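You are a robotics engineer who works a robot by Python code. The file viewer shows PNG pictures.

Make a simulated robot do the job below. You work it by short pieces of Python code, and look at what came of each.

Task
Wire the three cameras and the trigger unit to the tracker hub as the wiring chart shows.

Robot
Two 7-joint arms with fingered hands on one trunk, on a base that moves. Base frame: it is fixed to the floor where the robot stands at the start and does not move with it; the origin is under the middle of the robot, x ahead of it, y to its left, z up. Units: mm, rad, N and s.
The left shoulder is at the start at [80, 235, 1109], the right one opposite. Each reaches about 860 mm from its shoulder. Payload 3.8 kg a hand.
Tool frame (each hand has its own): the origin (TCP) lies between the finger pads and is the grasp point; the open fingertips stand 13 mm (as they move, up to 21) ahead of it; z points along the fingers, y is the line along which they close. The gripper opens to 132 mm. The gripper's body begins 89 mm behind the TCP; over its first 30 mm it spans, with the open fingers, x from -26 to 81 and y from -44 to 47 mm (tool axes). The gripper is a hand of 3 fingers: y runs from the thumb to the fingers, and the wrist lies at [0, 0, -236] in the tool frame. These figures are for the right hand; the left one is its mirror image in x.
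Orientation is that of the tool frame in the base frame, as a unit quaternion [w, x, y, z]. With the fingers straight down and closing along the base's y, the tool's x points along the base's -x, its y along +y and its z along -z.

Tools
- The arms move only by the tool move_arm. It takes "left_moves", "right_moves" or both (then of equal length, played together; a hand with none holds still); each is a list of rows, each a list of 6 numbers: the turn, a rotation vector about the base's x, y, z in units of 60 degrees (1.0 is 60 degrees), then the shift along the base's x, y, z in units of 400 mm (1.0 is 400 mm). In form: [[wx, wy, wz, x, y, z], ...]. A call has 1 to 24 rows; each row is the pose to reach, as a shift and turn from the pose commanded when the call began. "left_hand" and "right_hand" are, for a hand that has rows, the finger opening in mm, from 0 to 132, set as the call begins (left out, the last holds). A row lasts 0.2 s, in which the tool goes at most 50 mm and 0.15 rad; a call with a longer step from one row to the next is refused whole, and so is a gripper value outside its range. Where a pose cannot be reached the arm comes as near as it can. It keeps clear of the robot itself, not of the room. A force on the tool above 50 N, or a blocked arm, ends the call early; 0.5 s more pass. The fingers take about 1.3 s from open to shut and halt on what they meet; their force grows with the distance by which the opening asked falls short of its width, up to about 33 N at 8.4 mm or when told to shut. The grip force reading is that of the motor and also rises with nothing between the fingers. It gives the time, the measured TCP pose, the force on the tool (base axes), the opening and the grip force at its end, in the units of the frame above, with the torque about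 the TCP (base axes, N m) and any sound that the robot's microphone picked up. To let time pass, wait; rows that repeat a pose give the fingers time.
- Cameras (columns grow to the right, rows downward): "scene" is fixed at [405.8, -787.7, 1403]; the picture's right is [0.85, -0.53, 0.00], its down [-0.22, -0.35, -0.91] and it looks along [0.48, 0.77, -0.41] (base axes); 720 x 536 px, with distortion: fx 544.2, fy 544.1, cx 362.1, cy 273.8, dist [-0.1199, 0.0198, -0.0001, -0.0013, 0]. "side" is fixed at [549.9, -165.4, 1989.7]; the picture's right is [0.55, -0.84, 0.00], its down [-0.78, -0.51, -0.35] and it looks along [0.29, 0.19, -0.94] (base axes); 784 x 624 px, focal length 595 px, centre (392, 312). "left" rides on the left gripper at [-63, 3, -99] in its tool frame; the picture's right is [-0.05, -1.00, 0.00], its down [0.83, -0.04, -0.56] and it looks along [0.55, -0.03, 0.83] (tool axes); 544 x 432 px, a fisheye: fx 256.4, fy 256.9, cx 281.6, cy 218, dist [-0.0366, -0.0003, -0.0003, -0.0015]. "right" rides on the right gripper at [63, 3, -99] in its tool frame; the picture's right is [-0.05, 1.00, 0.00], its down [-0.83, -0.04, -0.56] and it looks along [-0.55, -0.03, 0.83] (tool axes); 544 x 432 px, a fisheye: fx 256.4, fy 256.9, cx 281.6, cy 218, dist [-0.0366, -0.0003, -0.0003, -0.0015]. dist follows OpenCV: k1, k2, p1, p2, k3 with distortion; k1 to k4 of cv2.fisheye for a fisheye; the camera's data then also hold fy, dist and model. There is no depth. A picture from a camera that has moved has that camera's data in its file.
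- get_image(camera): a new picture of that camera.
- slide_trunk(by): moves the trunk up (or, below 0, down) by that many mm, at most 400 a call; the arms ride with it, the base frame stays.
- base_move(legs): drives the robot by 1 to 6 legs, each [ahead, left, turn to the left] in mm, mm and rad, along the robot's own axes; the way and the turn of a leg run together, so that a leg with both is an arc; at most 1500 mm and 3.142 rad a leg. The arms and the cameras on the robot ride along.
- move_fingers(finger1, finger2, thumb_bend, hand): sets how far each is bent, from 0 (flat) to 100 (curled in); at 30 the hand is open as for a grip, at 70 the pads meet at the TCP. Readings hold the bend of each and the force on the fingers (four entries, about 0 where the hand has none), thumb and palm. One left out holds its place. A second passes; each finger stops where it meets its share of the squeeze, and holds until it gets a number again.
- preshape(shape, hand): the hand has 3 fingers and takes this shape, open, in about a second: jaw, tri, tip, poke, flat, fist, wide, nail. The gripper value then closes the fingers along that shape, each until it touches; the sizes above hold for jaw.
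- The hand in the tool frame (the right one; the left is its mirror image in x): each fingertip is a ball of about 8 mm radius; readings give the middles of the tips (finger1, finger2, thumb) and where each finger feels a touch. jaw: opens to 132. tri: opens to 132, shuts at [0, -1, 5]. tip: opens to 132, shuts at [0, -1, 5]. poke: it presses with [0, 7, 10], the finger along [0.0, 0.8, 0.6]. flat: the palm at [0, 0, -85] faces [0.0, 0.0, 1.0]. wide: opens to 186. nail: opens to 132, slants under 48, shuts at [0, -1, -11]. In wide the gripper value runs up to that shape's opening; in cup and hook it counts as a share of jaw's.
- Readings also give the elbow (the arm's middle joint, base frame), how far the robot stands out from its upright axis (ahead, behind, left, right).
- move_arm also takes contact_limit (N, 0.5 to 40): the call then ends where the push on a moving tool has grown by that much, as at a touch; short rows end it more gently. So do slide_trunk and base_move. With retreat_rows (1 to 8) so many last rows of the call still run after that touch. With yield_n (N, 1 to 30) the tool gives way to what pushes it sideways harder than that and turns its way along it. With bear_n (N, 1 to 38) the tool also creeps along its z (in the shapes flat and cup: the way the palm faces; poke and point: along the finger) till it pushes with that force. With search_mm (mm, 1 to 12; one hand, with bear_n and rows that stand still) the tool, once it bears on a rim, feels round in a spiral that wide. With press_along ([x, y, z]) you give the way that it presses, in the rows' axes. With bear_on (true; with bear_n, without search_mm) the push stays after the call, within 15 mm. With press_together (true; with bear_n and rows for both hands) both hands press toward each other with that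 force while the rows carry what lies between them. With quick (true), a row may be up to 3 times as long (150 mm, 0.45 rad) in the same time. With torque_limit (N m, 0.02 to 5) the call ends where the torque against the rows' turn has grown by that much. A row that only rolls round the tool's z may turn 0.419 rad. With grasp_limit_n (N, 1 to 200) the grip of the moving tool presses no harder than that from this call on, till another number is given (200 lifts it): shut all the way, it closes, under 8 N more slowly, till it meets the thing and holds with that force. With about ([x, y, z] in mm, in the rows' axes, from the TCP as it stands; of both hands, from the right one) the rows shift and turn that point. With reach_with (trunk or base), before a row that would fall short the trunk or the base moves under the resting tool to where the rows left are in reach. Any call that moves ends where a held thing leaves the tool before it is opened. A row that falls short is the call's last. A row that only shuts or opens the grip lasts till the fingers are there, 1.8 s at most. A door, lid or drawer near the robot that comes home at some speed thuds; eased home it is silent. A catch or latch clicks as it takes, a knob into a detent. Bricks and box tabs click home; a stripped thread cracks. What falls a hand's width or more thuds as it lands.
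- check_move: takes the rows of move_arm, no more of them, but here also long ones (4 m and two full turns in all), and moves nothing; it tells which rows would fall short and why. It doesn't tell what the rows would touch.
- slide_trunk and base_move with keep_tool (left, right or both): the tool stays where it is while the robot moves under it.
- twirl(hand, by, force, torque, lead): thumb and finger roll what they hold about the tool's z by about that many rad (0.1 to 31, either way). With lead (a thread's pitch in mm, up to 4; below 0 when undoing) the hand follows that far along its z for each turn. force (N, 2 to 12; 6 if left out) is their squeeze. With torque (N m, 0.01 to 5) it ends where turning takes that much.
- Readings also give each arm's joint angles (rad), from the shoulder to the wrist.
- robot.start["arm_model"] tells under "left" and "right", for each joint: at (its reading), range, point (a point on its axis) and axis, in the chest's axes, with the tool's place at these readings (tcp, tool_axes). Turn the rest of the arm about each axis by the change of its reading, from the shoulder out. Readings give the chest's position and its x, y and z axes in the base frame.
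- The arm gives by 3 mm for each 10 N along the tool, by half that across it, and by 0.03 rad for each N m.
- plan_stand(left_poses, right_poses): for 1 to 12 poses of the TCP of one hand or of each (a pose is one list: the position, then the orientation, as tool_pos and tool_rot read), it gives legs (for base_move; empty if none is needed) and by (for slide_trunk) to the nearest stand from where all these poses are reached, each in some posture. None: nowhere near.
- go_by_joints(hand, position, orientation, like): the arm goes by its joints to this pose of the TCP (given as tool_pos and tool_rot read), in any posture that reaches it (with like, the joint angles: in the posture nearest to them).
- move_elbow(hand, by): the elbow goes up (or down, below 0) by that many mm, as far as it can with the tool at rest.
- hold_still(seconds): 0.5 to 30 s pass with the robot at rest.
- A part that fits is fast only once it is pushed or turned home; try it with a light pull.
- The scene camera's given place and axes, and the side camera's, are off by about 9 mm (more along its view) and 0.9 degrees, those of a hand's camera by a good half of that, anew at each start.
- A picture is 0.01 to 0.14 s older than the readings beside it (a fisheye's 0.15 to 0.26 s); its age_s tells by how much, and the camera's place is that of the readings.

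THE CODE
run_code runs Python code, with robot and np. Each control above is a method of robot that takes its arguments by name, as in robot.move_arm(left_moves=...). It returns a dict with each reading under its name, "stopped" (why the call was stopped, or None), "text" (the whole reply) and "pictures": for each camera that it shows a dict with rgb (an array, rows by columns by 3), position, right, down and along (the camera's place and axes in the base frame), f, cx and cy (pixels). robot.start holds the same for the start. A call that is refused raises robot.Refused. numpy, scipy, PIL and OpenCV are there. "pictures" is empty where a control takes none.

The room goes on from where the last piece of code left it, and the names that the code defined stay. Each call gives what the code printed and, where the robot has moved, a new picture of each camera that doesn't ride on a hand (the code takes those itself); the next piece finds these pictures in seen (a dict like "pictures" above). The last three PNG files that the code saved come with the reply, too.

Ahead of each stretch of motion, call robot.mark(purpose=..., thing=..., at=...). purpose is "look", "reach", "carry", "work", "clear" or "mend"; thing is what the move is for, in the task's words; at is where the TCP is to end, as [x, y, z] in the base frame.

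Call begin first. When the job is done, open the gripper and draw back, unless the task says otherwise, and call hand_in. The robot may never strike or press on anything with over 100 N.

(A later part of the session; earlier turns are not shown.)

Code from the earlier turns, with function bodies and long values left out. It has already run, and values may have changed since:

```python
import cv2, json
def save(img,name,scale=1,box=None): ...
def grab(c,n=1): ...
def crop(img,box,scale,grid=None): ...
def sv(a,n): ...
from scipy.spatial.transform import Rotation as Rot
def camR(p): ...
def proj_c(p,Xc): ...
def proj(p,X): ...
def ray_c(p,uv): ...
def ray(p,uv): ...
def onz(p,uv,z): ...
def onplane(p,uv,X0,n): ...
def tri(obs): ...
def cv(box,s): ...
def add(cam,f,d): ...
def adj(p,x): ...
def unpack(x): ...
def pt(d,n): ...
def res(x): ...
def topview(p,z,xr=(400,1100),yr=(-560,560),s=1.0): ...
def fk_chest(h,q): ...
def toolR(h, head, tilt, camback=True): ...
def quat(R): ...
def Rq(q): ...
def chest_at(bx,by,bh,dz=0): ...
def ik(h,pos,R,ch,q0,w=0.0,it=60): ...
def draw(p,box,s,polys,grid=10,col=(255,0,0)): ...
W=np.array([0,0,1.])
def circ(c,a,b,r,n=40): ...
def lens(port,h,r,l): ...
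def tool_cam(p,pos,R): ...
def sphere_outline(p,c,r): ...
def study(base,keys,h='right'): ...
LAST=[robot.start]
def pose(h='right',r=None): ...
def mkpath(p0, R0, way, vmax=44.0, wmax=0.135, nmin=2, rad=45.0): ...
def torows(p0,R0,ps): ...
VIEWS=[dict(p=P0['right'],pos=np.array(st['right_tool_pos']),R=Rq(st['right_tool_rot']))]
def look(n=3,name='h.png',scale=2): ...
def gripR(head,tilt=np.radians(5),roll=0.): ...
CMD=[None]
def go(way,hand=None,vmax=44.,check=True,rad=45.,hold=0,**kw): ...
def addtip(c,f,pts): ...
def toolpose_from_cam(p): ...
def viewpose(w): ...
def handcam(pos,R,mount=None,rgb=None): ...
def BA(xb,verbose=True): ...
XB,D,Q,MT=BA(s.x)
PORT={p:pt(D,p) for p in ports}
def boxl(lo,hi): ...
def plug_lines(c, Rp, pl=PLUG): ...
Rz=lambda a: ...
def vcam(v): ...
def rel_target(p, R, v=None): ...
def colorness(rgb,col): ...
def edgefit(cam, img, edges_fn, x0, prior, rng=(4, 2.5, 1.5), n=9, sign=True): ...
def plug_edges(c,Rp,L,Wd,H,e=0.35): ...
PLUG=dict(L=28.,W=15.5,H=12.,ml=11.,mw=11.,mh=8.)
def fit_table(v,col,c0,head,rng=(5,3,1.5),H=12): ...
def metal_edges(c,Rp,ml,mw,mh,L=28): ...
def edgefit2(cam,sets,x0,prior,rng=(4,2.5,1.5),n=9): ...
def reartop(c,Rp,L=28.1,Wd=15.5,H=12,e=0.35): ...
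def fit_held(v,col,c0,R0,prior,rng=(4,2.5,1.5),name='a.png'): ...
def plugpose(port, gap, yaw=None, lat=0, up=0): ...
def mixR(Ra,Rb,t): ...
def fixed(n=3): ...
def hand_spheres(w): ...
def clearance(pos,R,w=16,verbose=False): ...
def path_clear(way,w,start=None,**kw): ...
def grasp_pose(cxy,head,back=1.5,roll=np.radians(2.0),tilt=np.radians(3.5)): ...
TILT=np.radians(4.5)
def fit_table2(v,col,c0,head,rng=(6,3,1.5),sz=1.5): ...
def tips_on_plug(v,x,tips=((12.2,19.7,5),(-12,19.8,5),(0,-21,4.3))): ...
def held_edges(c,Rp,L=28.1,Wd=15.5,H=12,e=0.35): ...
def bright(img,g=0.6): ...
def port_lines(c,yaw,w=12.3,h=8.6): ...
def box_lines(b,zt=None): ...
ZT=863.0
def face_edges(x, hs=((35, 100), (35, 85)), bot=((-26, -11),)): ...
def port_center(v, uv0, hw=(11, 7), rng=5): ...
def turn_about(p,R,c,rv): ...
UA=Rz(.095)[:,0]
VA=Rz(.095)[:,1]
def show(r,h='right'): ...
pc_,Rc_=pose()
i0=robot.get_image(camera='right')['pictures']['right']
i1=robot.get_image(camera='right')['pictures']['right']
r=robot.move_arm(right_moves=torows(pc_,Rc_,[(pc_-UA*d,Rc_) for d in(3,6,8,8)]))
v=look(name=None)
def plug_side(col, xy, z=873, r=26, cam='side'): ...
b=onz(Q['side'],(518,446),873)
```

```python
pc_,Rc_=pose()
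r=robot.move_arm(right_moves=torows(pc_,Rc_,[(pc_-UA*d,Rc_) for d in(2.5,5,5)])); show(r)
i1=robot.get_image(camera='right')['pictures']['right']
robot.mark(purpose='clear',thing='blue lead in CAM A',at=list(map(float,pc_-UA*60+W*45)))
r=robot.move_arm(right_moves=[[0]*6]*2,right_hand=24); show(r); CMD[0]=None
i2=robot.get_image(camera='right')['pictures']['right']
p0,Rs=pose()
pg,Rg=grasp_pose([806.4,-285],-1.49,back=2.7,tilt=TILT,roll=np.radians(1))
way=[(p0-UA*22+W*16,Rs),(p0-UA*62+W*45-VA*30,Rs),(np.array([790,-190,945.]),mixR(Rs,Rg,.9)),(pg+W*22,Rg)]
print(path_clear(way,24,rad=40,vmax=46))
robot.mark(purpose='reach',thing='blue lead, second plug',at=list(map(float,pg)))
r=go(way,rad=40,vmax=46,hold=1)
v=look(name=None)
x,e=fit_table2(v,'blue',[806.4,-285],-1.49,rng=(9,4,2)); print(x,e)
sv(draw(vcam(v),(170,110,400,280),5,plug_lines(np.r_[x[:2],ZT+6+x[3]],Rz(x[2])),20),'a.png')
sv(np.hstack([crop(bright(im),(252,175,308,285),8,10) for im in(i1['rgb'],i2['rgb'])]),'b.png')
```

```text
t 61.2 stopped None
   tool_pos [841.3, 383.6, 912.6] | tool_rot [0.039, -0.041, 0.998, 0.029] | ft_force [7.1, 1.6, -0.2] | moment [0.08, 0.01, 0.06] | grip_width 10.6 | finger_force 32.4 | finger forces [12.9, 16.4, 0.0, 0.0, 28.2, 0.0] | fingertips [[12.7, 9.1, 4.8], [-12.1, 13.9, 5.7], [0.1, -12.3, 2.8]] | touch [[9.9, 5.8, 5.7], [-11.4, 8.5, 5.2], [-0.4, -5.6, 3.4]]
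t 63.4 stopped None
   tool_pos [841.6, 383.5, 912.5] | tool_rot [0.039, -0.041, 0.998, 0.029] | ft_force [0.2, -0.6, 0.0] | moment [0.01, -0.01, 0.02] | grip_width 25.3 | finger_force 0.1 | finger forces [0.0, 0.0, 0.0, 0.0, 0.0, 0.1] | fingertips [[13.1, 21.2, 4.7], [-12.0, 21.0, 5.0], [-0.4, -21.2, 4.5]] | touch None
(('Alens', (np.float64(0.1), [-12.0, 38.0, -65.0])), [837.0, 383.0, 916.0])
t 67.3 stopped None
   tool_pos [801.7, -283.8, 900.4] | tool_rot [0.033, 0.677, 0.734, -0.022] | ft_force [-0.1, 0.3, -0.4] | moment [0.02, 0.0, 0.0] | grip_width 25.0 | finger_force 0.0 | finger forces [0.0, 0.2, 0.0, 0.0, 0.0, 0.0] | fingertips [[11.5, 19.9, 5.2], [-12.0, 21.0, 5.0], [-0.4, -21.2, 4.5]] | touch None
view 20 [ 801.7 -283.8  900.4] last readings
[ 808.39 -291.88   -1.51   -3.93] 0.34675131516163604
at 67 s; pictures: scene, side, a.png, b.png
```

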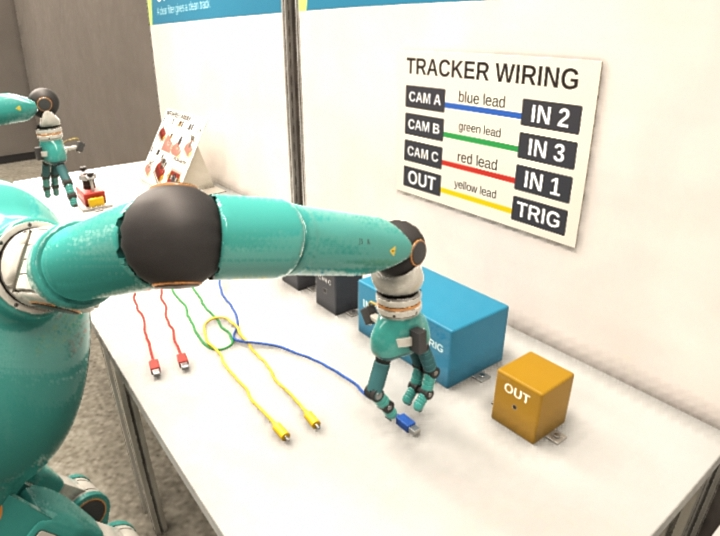

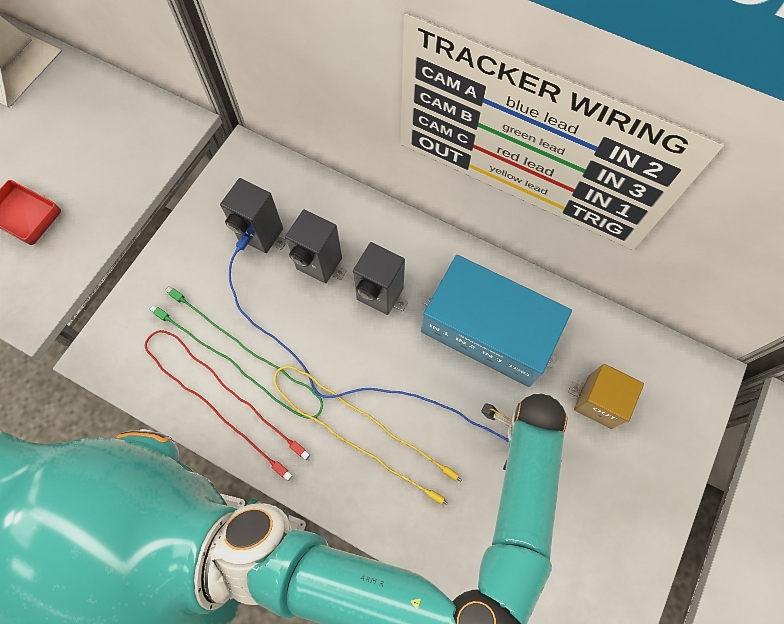

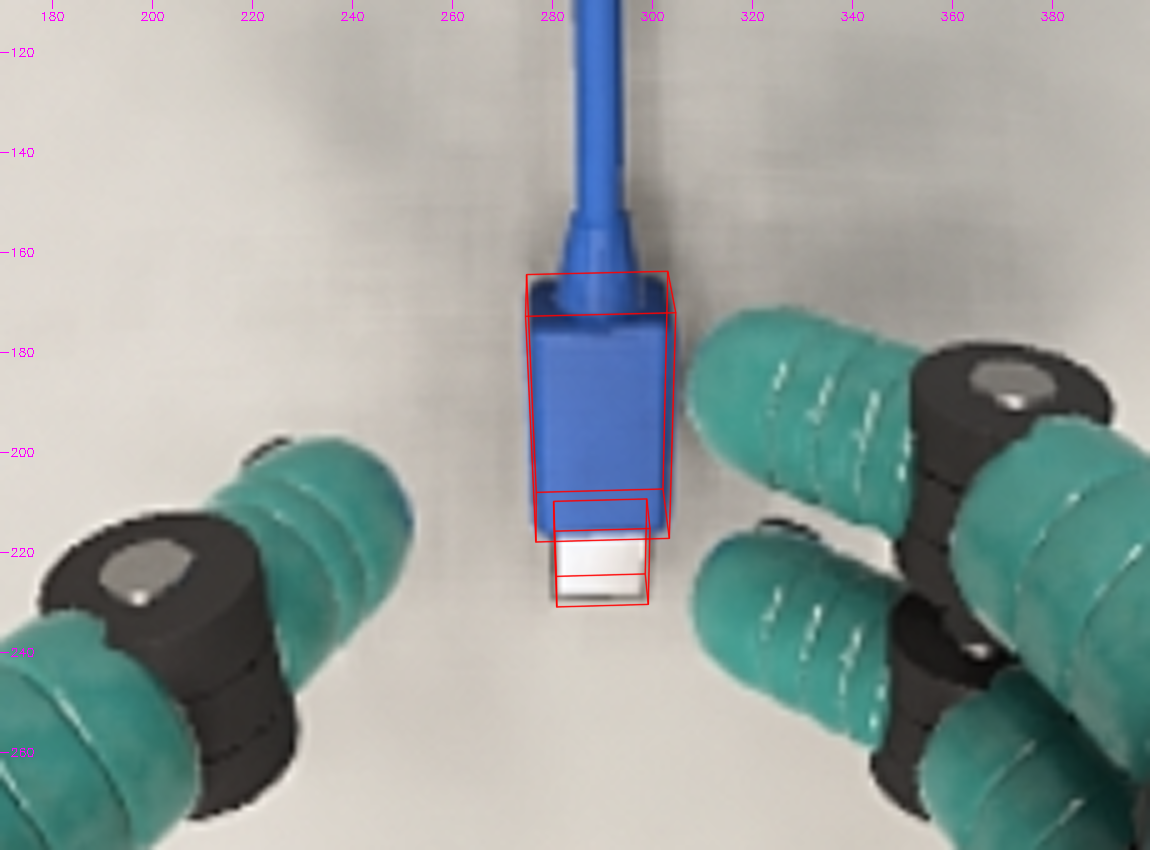

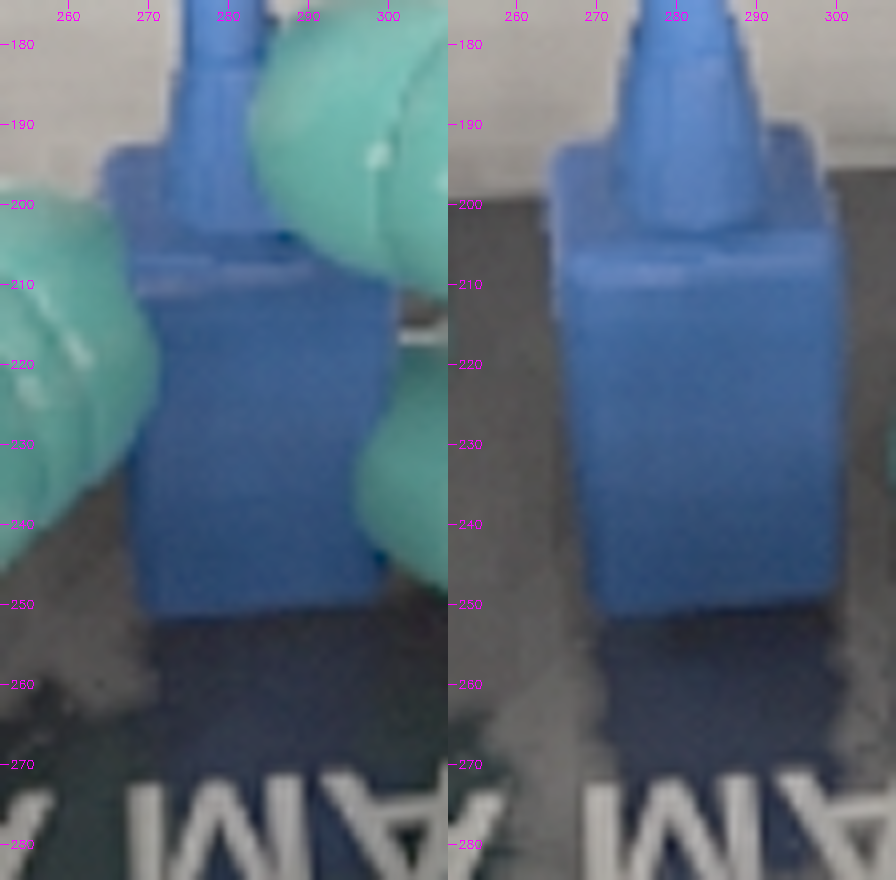

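```python
r=robot.hold_still(seconds=0.5); LAST[0]=r
v=look(name=None)
x,e=fit_table2(v,'blue',x[:2],x[2],rng=(6,3,1.5)); print(x,e,viewpose(v)[0])
def descend(v,x,col,back,roll,tilt=None):
    pg,Rg=grasp_pose(x[:2],x[2],back=back,tilt=TILT if tilt is None else tilt,roll=roll); pg=pg+W*x[3]
    r=go([rel_target(pg-W*2.5,Rg,v)],vmax=6,contact_limit=3,hold=1,check=False)
    v=look(name=None); print(viewpose(v)[0])
    x,e=fit_table2(v,col,x[:2],x[2]); print(x,e); a,u,lf=tips_on_plug(v,x)
    sv(draw(vcam(v),(200,140,370,285),7,plug_lines(np.r_[x[:2],ZT+6+x[3]],Rz(x[2])),10),'a.png')
    return v,x,a,u,lf
v,x,a,u,lf=descend(v,x,'blue',2.3,np.radians(1))
```

```text
view 21 [ 801.6 -283.3  900.7] last readings
[ 807.77 -292.52   -1.53   -8.46] 0.8992071641573082 [ 802.53 -283.38  899.95]
t 69.8 stopped stopped in row 7 (right hand): the force on the tool changed by as much as was asked; the commanded pose now lies on the row's line, as far along as the tool got
   tool_pos [807.9, -286.6, 875.5] | tool_rot [0.035, 0.688, 0.724, -0.018] | ft_force [0.6, -0.4, 0.5] | moment [0.01, -0.03, 0.02] | grip_width 25.4 | finger_force 0.1 | finger forces [0.3, 0.1, 0.0, 0.0, 0.1, 0.1] | fingertips [[11.5, 19.9, 5.2], [-12.0, 21.0, 5.0], [-0.4, -21.2, 4.5]] | touch [[16.4, 18.7, 14.1], None, None]
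   stopped in row 7 (right hand): the force on the tool changed by as much as was asked; the commanded pose now lies on the row's line, as far along as the tool got
view 22 [ 807.9 -286.6  875.5] last readings
[ 808.36 -287.32  875.22]
[ 808.29 -295.07   -1.5    -1.33] 0.581951605697726
rear,front,thumb: from front / side / height [[33.2, 20.6, 8.1], [9.0, 20.3, 9.9], [21.8, -20.3, 8.8]]
at 70 s; pictures: scene, side, a.png
```

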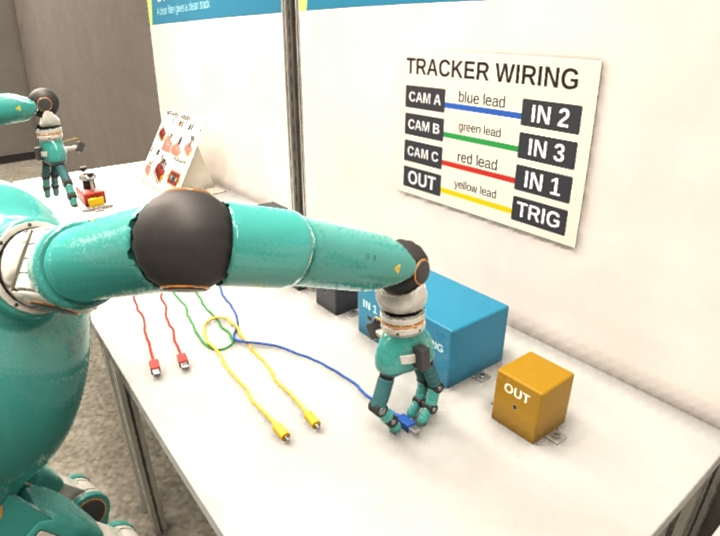

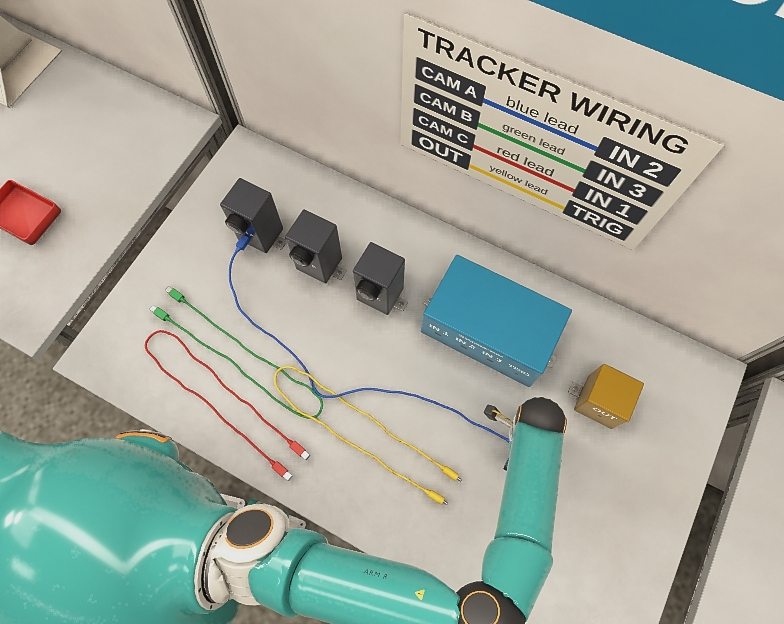

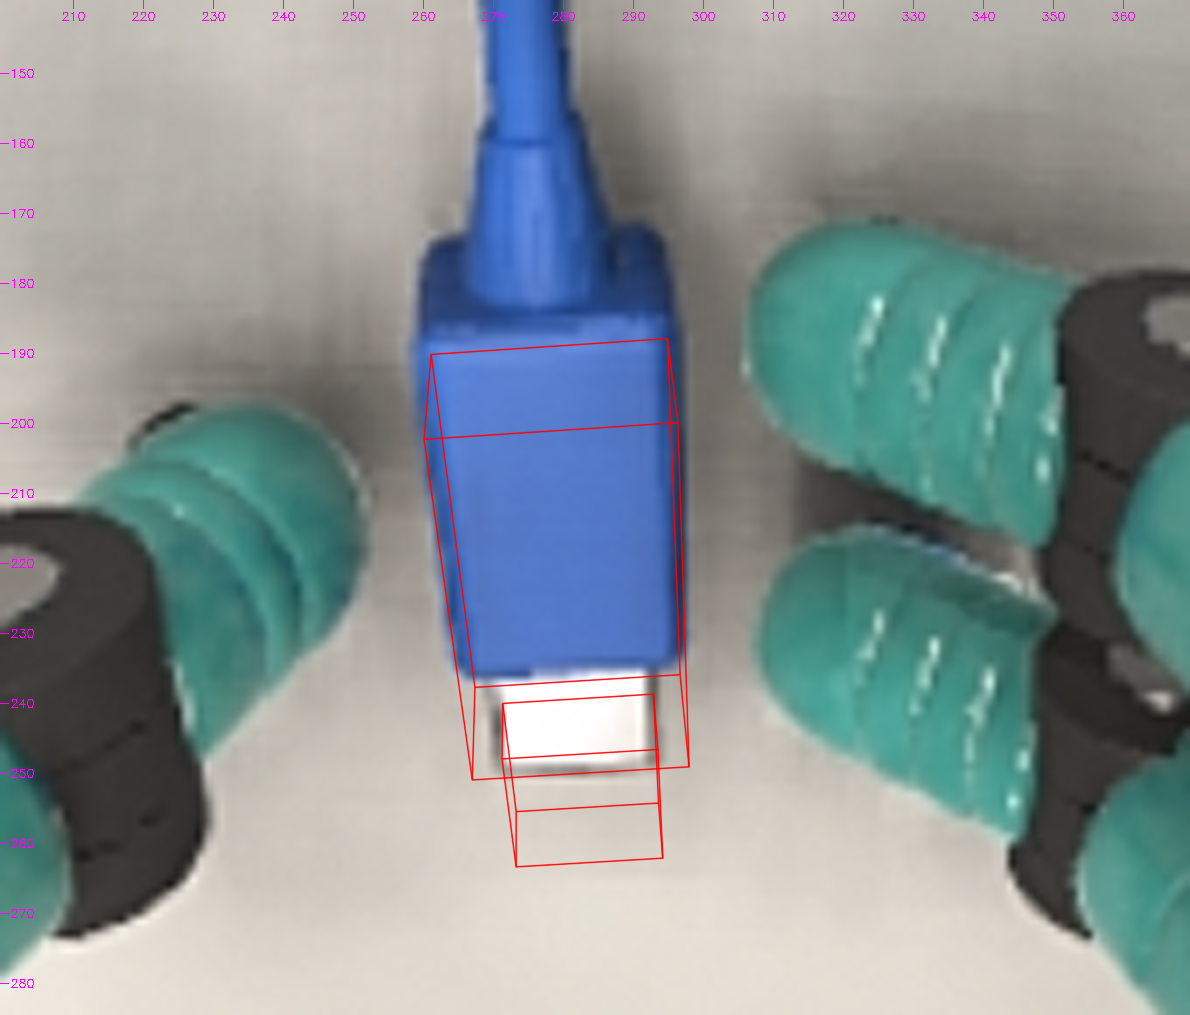

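```python
def fit_table3(v,col,c0,head,sz=1.2,span=12):
    u=np.array([np.cos(head),np.sin(head)]); lf=np.array([-u[1],u[0]]); best=None
    for s_ in np.arange(-span,span+1,3):
      for t_ in ((-4,0,4) if span>8 else (0,)):
        x,e=fit_table2(v,col,np.array(c0[:2])+u*s_+lf*t_,head,rng=(5,3,1.5),sz=sz)
        if best is None or e<best[1]: best=(x,e)
    return best
for i in (20,21,22): print(i,fit_table3(VIEWS[i],'blue',[807,-286],-1.5))
x,e=fit_table3(VIEWS[22],'blue',[807,-286],-1.5,span=6); a,u,lf=tips_on_plug(VIEWS[22],x)
for i,c_,h_ in ((9,[888,-296],-1.39),(4,[866,-376],-1.24)):
    xx,e=fit_table3(VIEWS[i],'blue',c_,h_,span=3); print(xx,e); tips_on_plug(VIEWS[i],xx)
sv(draw(vcam(VIEWS[22]),(200,140,370,285),7,plug_lines(np.r_[x[:2],ZT+6+x[3]],Rz(x[2])),10),'a.png')
```

```text
20 (array([ 808.16, -289.83,   -1.52,   -1.48]), np.float64(0.23806584584564866))
21 (array([ 806.92, -285.7 ,   -1.5 ,   -0.56]), np.float64(0.1672251599983552))
22 (array([ 807.71, -284.45,   -1.5 ,    0.4 ]), np.float64(0.21161668801379602))
rear,front,thumb: from front / side / height [[22.6, 20.5, 6.3], [-1.6, 20.1, 8.2], [11.1, -20.5, 7.1]]
[ 888.28 -296.36   -1.4     0.98] 0.15061886061184113
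rear,front,thumb: from front / side / height [[27.1, 20.6, 7.0], [2.9, 20.6, 9.0], [14.9, -20.2, 7.4]]
[ 866.   -375.05   -1.24   -0.46] 0.22638329884613242
rear,front,thumb: from front / side / height [[33.0, 19.0, 7.5], [8.9, 19.0, 9.6], [21.1, -21.8, 8.4]]
at 70 s; pictures: a.png
```

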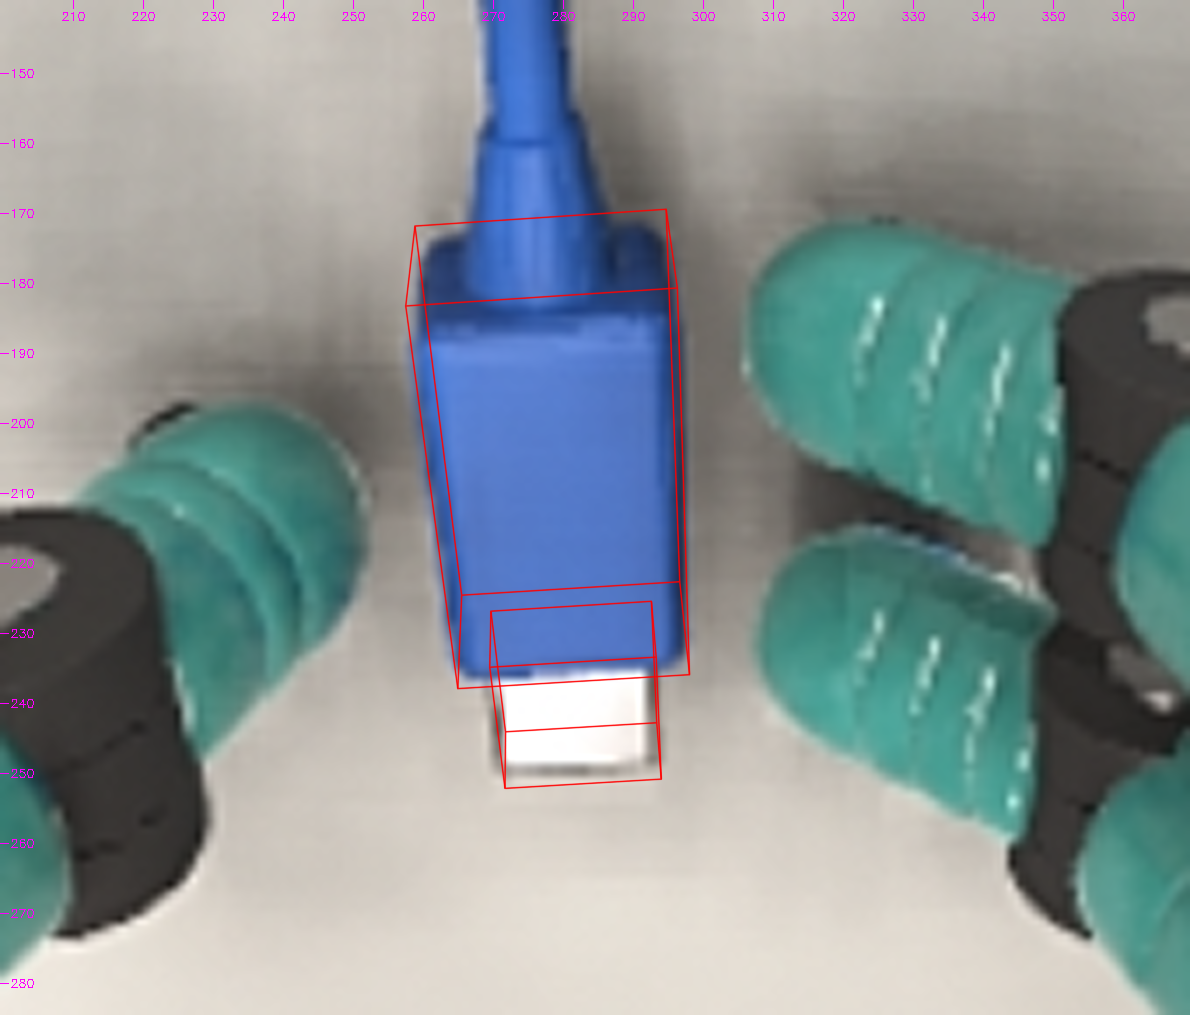

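```python
def nudge(a,u,lf,s1,dz=-0.3):
    sh=u*(a[1,0]-s1)-lf*((a[0,1]+a[1,1])/4+a[2,1]/2)+W*dz; p0,R0=pose()
    r=robot.move_arm(right_moves=torows(p0,R0,[(p0+sh*.5+W*.5,R0),(p0+sh,R0),(p0+sh,R0),(p0+sh,R0)])); show(r); CMD[0]=None; return r
r=nudge(a,u,lf,4.0)
v=look(name=None); x,e=fit_table3(v,'blue',x[:2],x[2],span=6); print(x,e); a,u,lf=tips_on_plug(v,x)
```

```text
t 70.6 stopped None
   tool_pos [806.4, -281.5, 874.5] | tool_rot [0.035, 0.691, 0.722, -0.018] | ft_force [1.3, -0.5, 2.8] | moment [-0.01, 0.04, 0.0] | grip_width 24.8 | finger_force 0.1 | finger forces [1.5, 0.1, 0.1, 0.0, 0.8, 0.0] | fingertips [[11.5, 19.9, 5.2], [-12.0, 21.0, 5.0], [-0.4, -21.2, 4.5]] | touch [[16.4, 18.9, 14.7], None, [4.5, -22.8, 14.3]]
view 23 [ 806.4 -281.5  874.5] last readings
[ 807.33 -284.72   -1.5    -0.41] 0.23903821109561077
rear,front,thumb: from front / side / height [[28.5, 20.2, 6.4], [4.4, 19.7, 8.2], [17.3, -20.8, 7.1]]
at 71 s; pictures: scene, side
```

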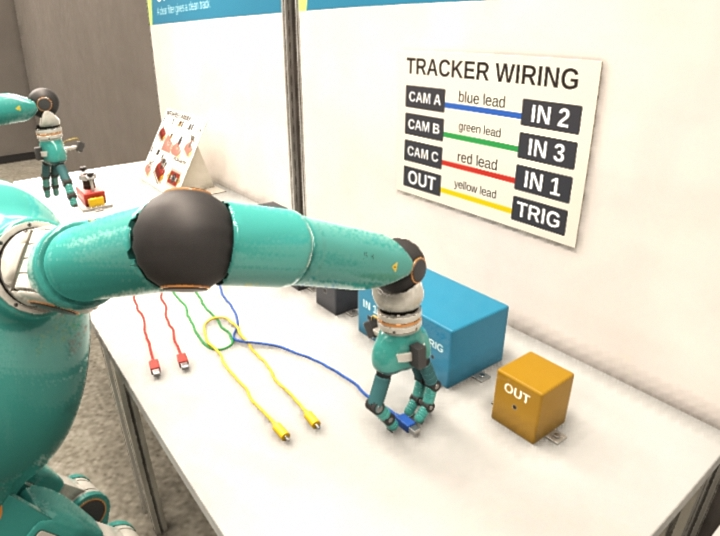

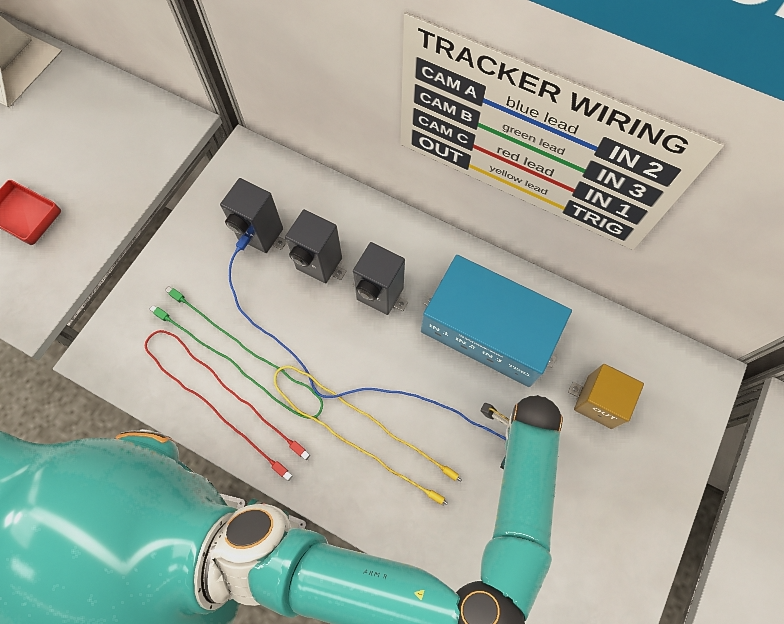

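```python
def close_lift(v,x,col,at,thing):
    pos,R=viewpose(v); c0=R.T@(np.r_[x[:2],ZT+6+x[3]]-pos); R0=R.T@Rz(x[2]); print('before',c0)
    r=robot.move_arm(right_moves=[[0]*6]*3,right_hand=0); show(r)
    robot.mark(purpose='carry',thing=thing,at=list(map(float,at)))
    CMD[0]=None; p0,Rs=pose()
    r=go([(p0+np.array([0,0,14]),Rs)],vmax=10,hold=1,check=False)
    v2=look(n=2,name=None)
    return v2,fit_held(v2,col,c0+np.array([0,0,-1.2]),R0@Rot.from_rotvec([-.035,0,0]).as_matrix(),[3,3,.3,.02,.01,.1])
v2,(HC,HR)=close_lift(v,x,'blue',[842,-110,912],'blue lead to IN 2')
```

```text
before [-2.73 -0.12  6.05]
t 71.7 stopped None
   tool_pos [806.0, -281.2, 874.0] | tool_rot [0.034, 0.692, 0.721, -0.018] | ft_force [-0.5, 0.2, 1.2] | moment [0.01, 0.03, -0.01] | grip_width 12.7 | finger_force 33.2 | finger forces [12.0, 10.7, 0.0, 0.1, 22.0, 0.0] | fingertips [[11.7, 12.3, 4.5], [-12.7, 12.4, 4.4], [0.0, -13.7, 3.0]] | touch [[9.8, 7.6, 5.0], [-10.6, 7.9, 4.5], [0.0, -7.9, 4.4]]
t 72.5 stopped None
   tool_pos [806.3, -280.6, 887.9] | tool_rot [0.034, 0.692, 0.721, -0.018] | ft_force [0.6, 0.5, -0.2] | moment [0.01, 0.0, -0.02] | grip_width 12.5 | finger_force 23.6 | finger forces [9.7, 11.1, 0.0, 0.1, 21.1, 0.1] | fingertips [[11.9, 12.9, 4.9], [-12.7, 12.4, 4.4], [0.0, -13.7, 3.0]] | touch [[8.7, 8.0, 5.1], [-11.6, 7.9, 5.6], [0.0, -8.5, 3.6]]
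view 24 [ 806.3 -280.6  887.9] last readings
held: shift [ 0.27 -0.98 -0.08] roll,pitch,yaw deg [ 0.31  1.88 -3.63] rms 0.46 c [-3.02 -1.1   4.89]
at 73 s; pictures: scene, side, a.png
```

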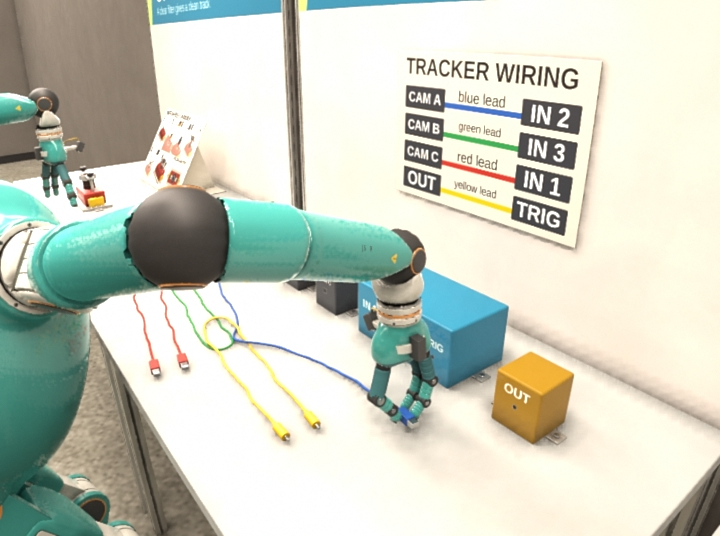

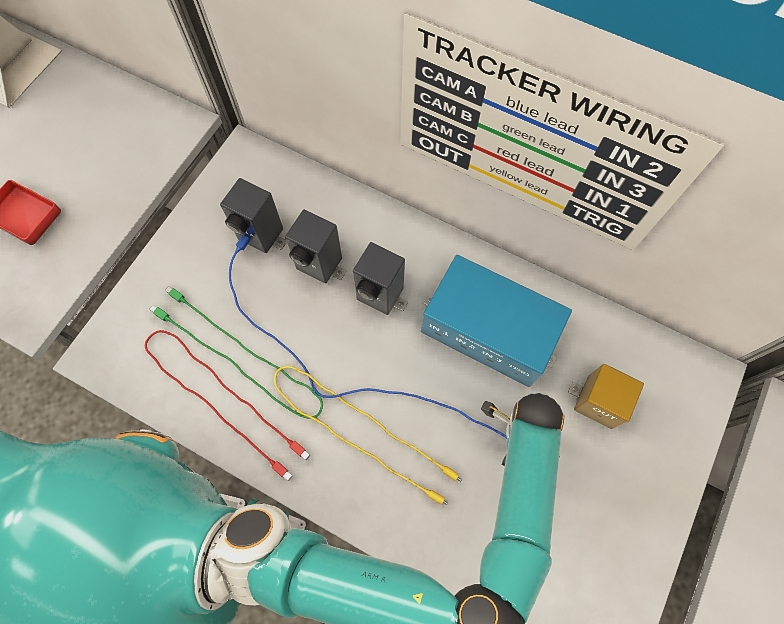

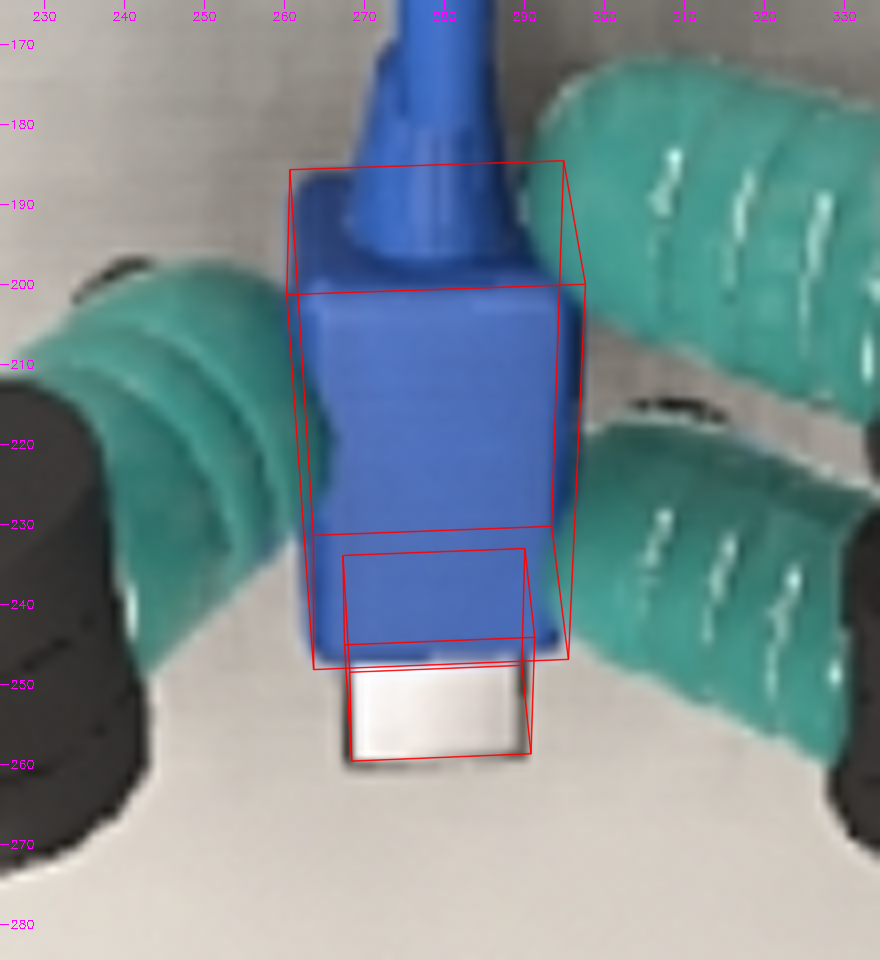

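```python
r=robot.hold_still(seconds=0.5); show(r); va=look(n=2,name=None)
r=robot.hold_still(seconds=1.0); show(r); vb=look(n=2,name=None)
for w in (va,vb): fit_held(w,'blue',HC,HR,[3,3,.1,.02,.02,.1],name=None)
sv(np.hstack([crop(w['p']['rgb'],(248,165,312,270),7,10) for w in(v2,va,vb)]),'a.png')
```

```text
t 73.0 stopped None
   tool_pos [806.5, -280.7, 887.8] | tool_rot [0.034, 0.692, 0.721, -0.018] | ft_force [-0.5, -0.4, 0.3] | moment [-0.03, -0.01, 0.01] | grip_width 12.5 | finger_force 23.4 | finger forces [9.8, 11.2, 0.1, 0.1, 21.1, 0.0] | fingertips [[11.9, 12.9, 4.9], [-12.7, 12.4, 4.4], [0.0, -13.7, 3.0]] | touch [[8.5, 8.0, 4.9], [-11.3, 6.4, 5.7], [-0.1, -7.4, 4.9]]
view 25 [ 806.5 -280.7  887.8] last readings
t 74.0 stopped None
   tool_pos [806.5, -280.6, 887.7] | tool_rot [0.034, 0.692, 0.721, -0.018] | ft_force [-0.8, 0.2, 0.2] | moment [0.0, 0.02, 0.0] | grip_width 12.5 | finger_force 23.2 | finger forces [9.9, 11.1, 0.0, 0.1, 21.1, 0.0] | fingertips [[11.9, 12.9, 4.9], [-12.7, 12.4, 4.4], [0.0, -13.7, 3.0]] | touch [[9.0, 8.7, 4.3], [-11.0, 7.8, 5.3], [0.5, -8.3, 4.1]]
view 26 [ 806.5 -280.6  887.7] last readings
held: shift [ 0.01 -0.05 -0.01] roll,pitch,yaw deg [0.16 0.04 0.19] rms 0.43 c [-3.02 -1.15  4.9 ]
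held: shift [ 0.01 -0.05 -0.01] roll,pitch,yaw deg [0.21 0.04 0.2 ] rms 0.45 c [-3.03 -1.15  4.9 ]
at 74 s; pictures: scene, side, a.png
```

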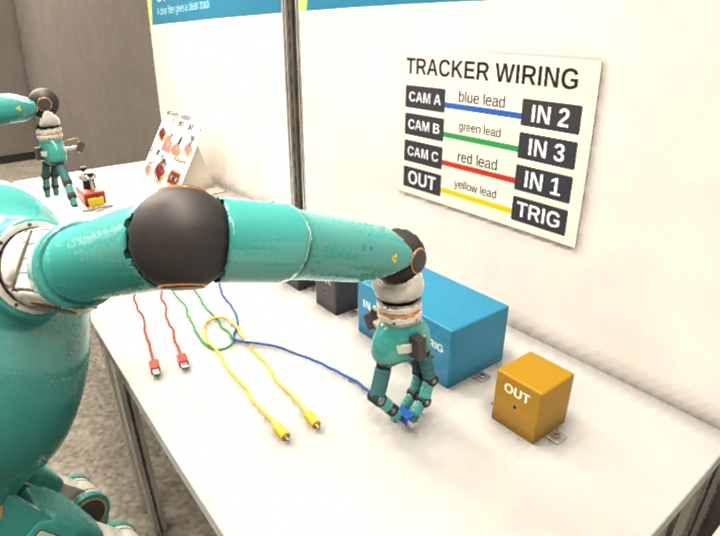

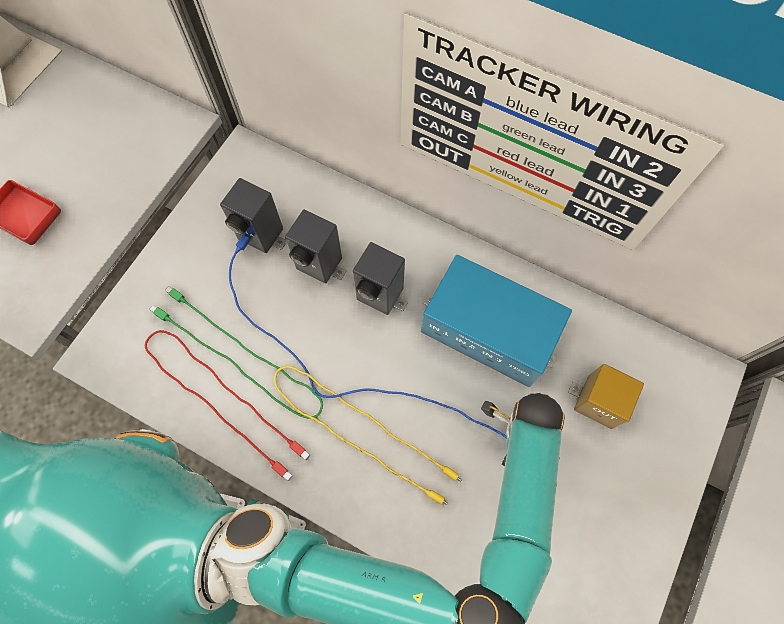

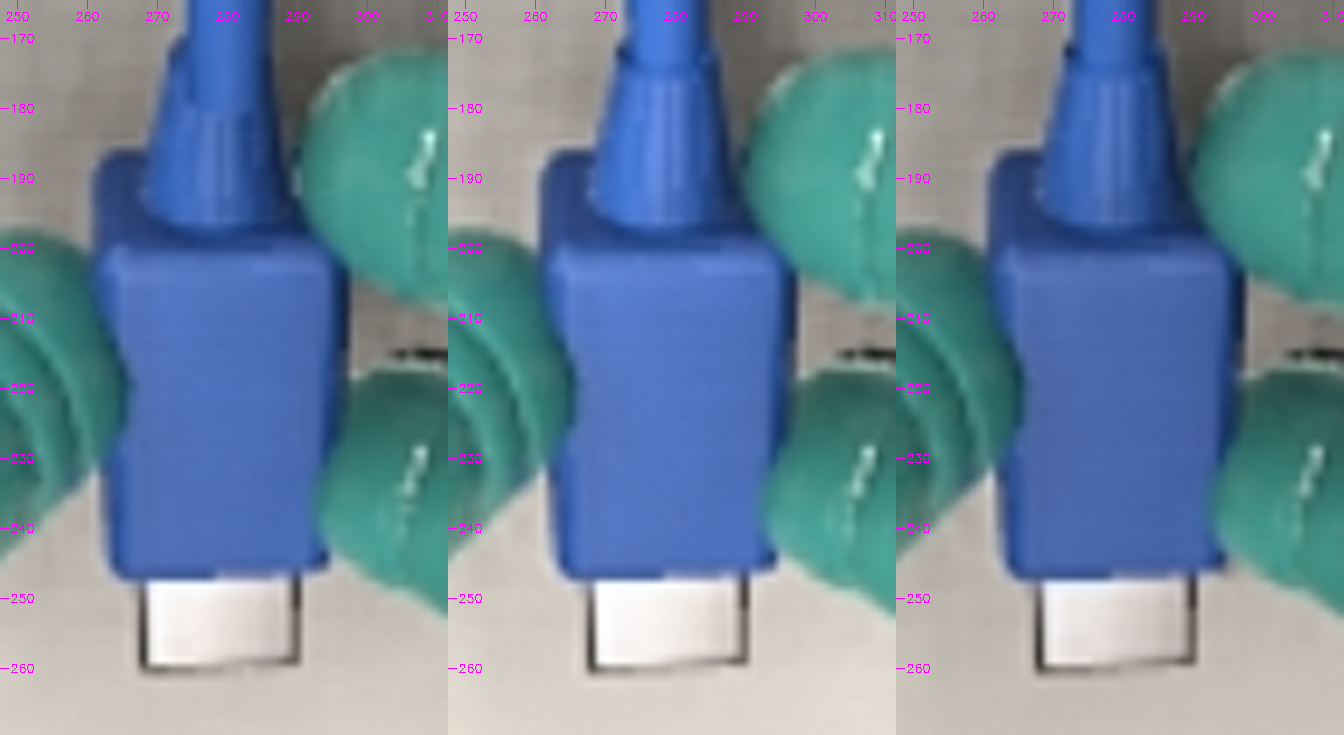

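```python
HC,HR=fit_held(vb,'blue',HC,HR,[3,3,.1,.02,.01,.1],name=None); print(HR.round(3).tolist())
YH=0.09; UH=Rz(YH)[:,0]; VH=Rz(YH)[:,1]
for k in('IN1','IN2','IN3','TRIG','OUT','CB','CC'): PORT[k]=pt(D,k)*[1,1,0]+W*907.0
pt_,Rt=plugpose(PORT['IN2'],25,yaw=YH); p0,Rs=CMD[0]
way=[(np.array([808,-255,912.]),mixR(Rs,Rt,0.12)),(np.array([825,-135,918.]),mixR(Rs,Rt,0.8)),(pt_,Rt)]
print(pt_,path_clear(way,13,rad=80))
r=go(way,rad=80,vmax=44,hold=3)
v=look(n=2)
```

```text
held: shift [ 0.01 -0.05 -0.01] roll,pitch,yaw deg [0.22 0.06 0.21] rms 0.45 c [-3.02 -1.15  4.9 ]
[[-0.994, -0.033, -0.108], [-0.038, 0.998, 0.047], [0.106, 0.051, -0.993]]
[ 849.71 -108.02  911.59] (('H', (np.float64(34.7), [-12.0, 14.0, 5.0])), [850.0, -108.0, 912.0])
t 77.7 stopped None
   tool_pos [848.4, -106.6, 911.9] | tool_rot [0.054, -0.062, 0.996, 0.025] | ft_force [0.2, 0.2, 0.7] | moment [0.01, -0.01, 0.0] | grip_width 12.5 | finger_force 23.4 | finger forces [9.9, 10.8, 0.0, 0.0, 20.9, 0.0] | fingertips [[11.9, 12.9, 4.9], [-12.7, 12.4, 4.4], [0.0, -13.7, 3.0]] | touch [[8.8, 7.7, 5.3], [-10.9, 7.0, 5.2], [-0.3, -7.7, 3.5]]
view 27 [ 848.4 -106.6  911.9] last readings
at 78 s; pictures: scene, side, h.png
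```

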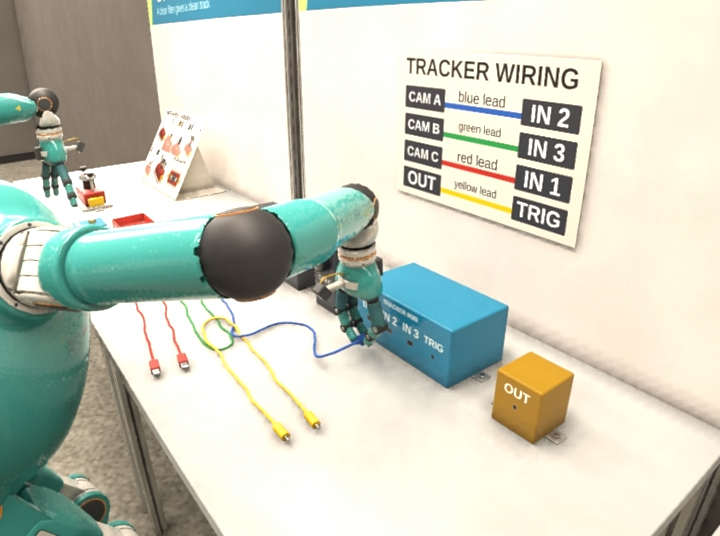

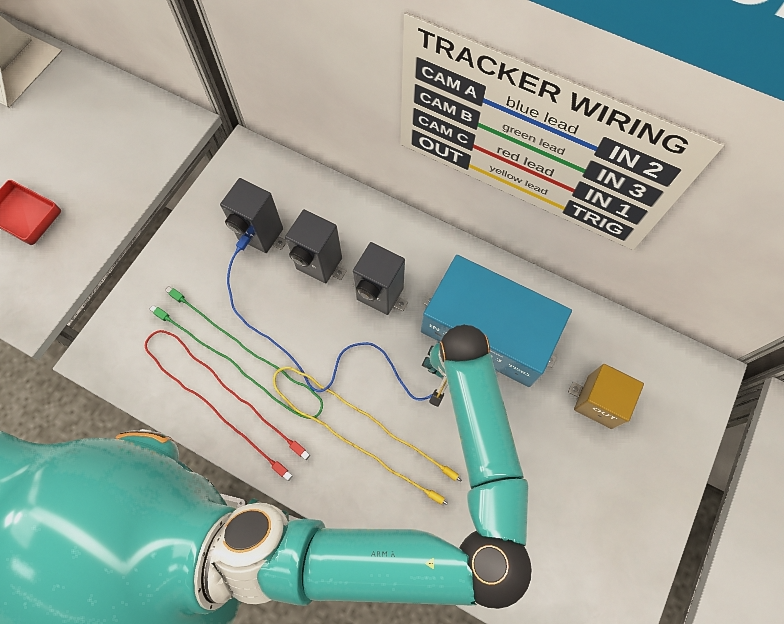

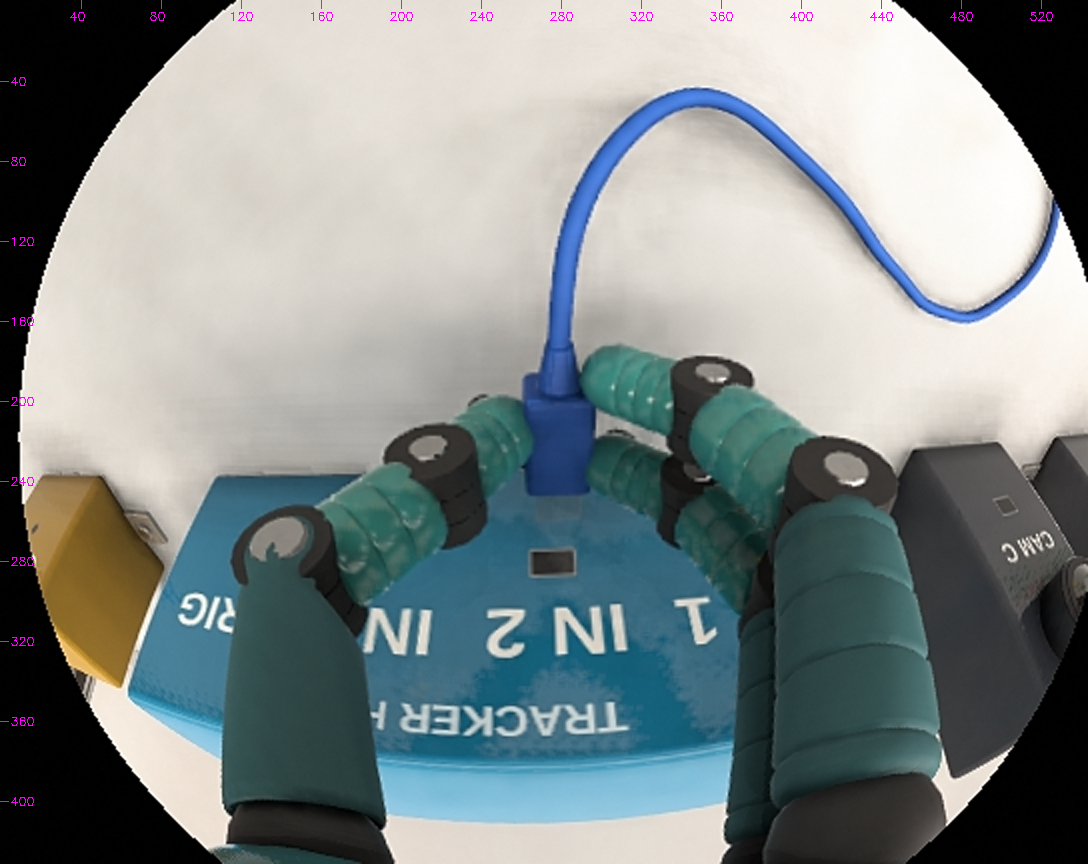

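```python
cc=vcam(v); c_=dict(cc,rgb=bright(cc['rgb'],.8))
pl=sum([port_lines(PORT[k],YH) for k in('IN2','CC','OUT')],[])+box_lines('H',865.2)
sv(draw(c_,(5,220,200,400),5,pl,10),'a.png')
sv(draw(c_,(240,180,320,300),8,pl+plug_lines(cc['position']*0+viewpose(v)[0]+viewpose(v)[1]@HC,viewpose(v)[1]@HR,dict(PLUG,ml=10.9,mw=11.7)),10),'b.png')
sv(draw(c_,(440,205,544,400),5,pl,10),'c.png')
```

```text
at 78 s; pictures: a.png, b.png, c.png
```

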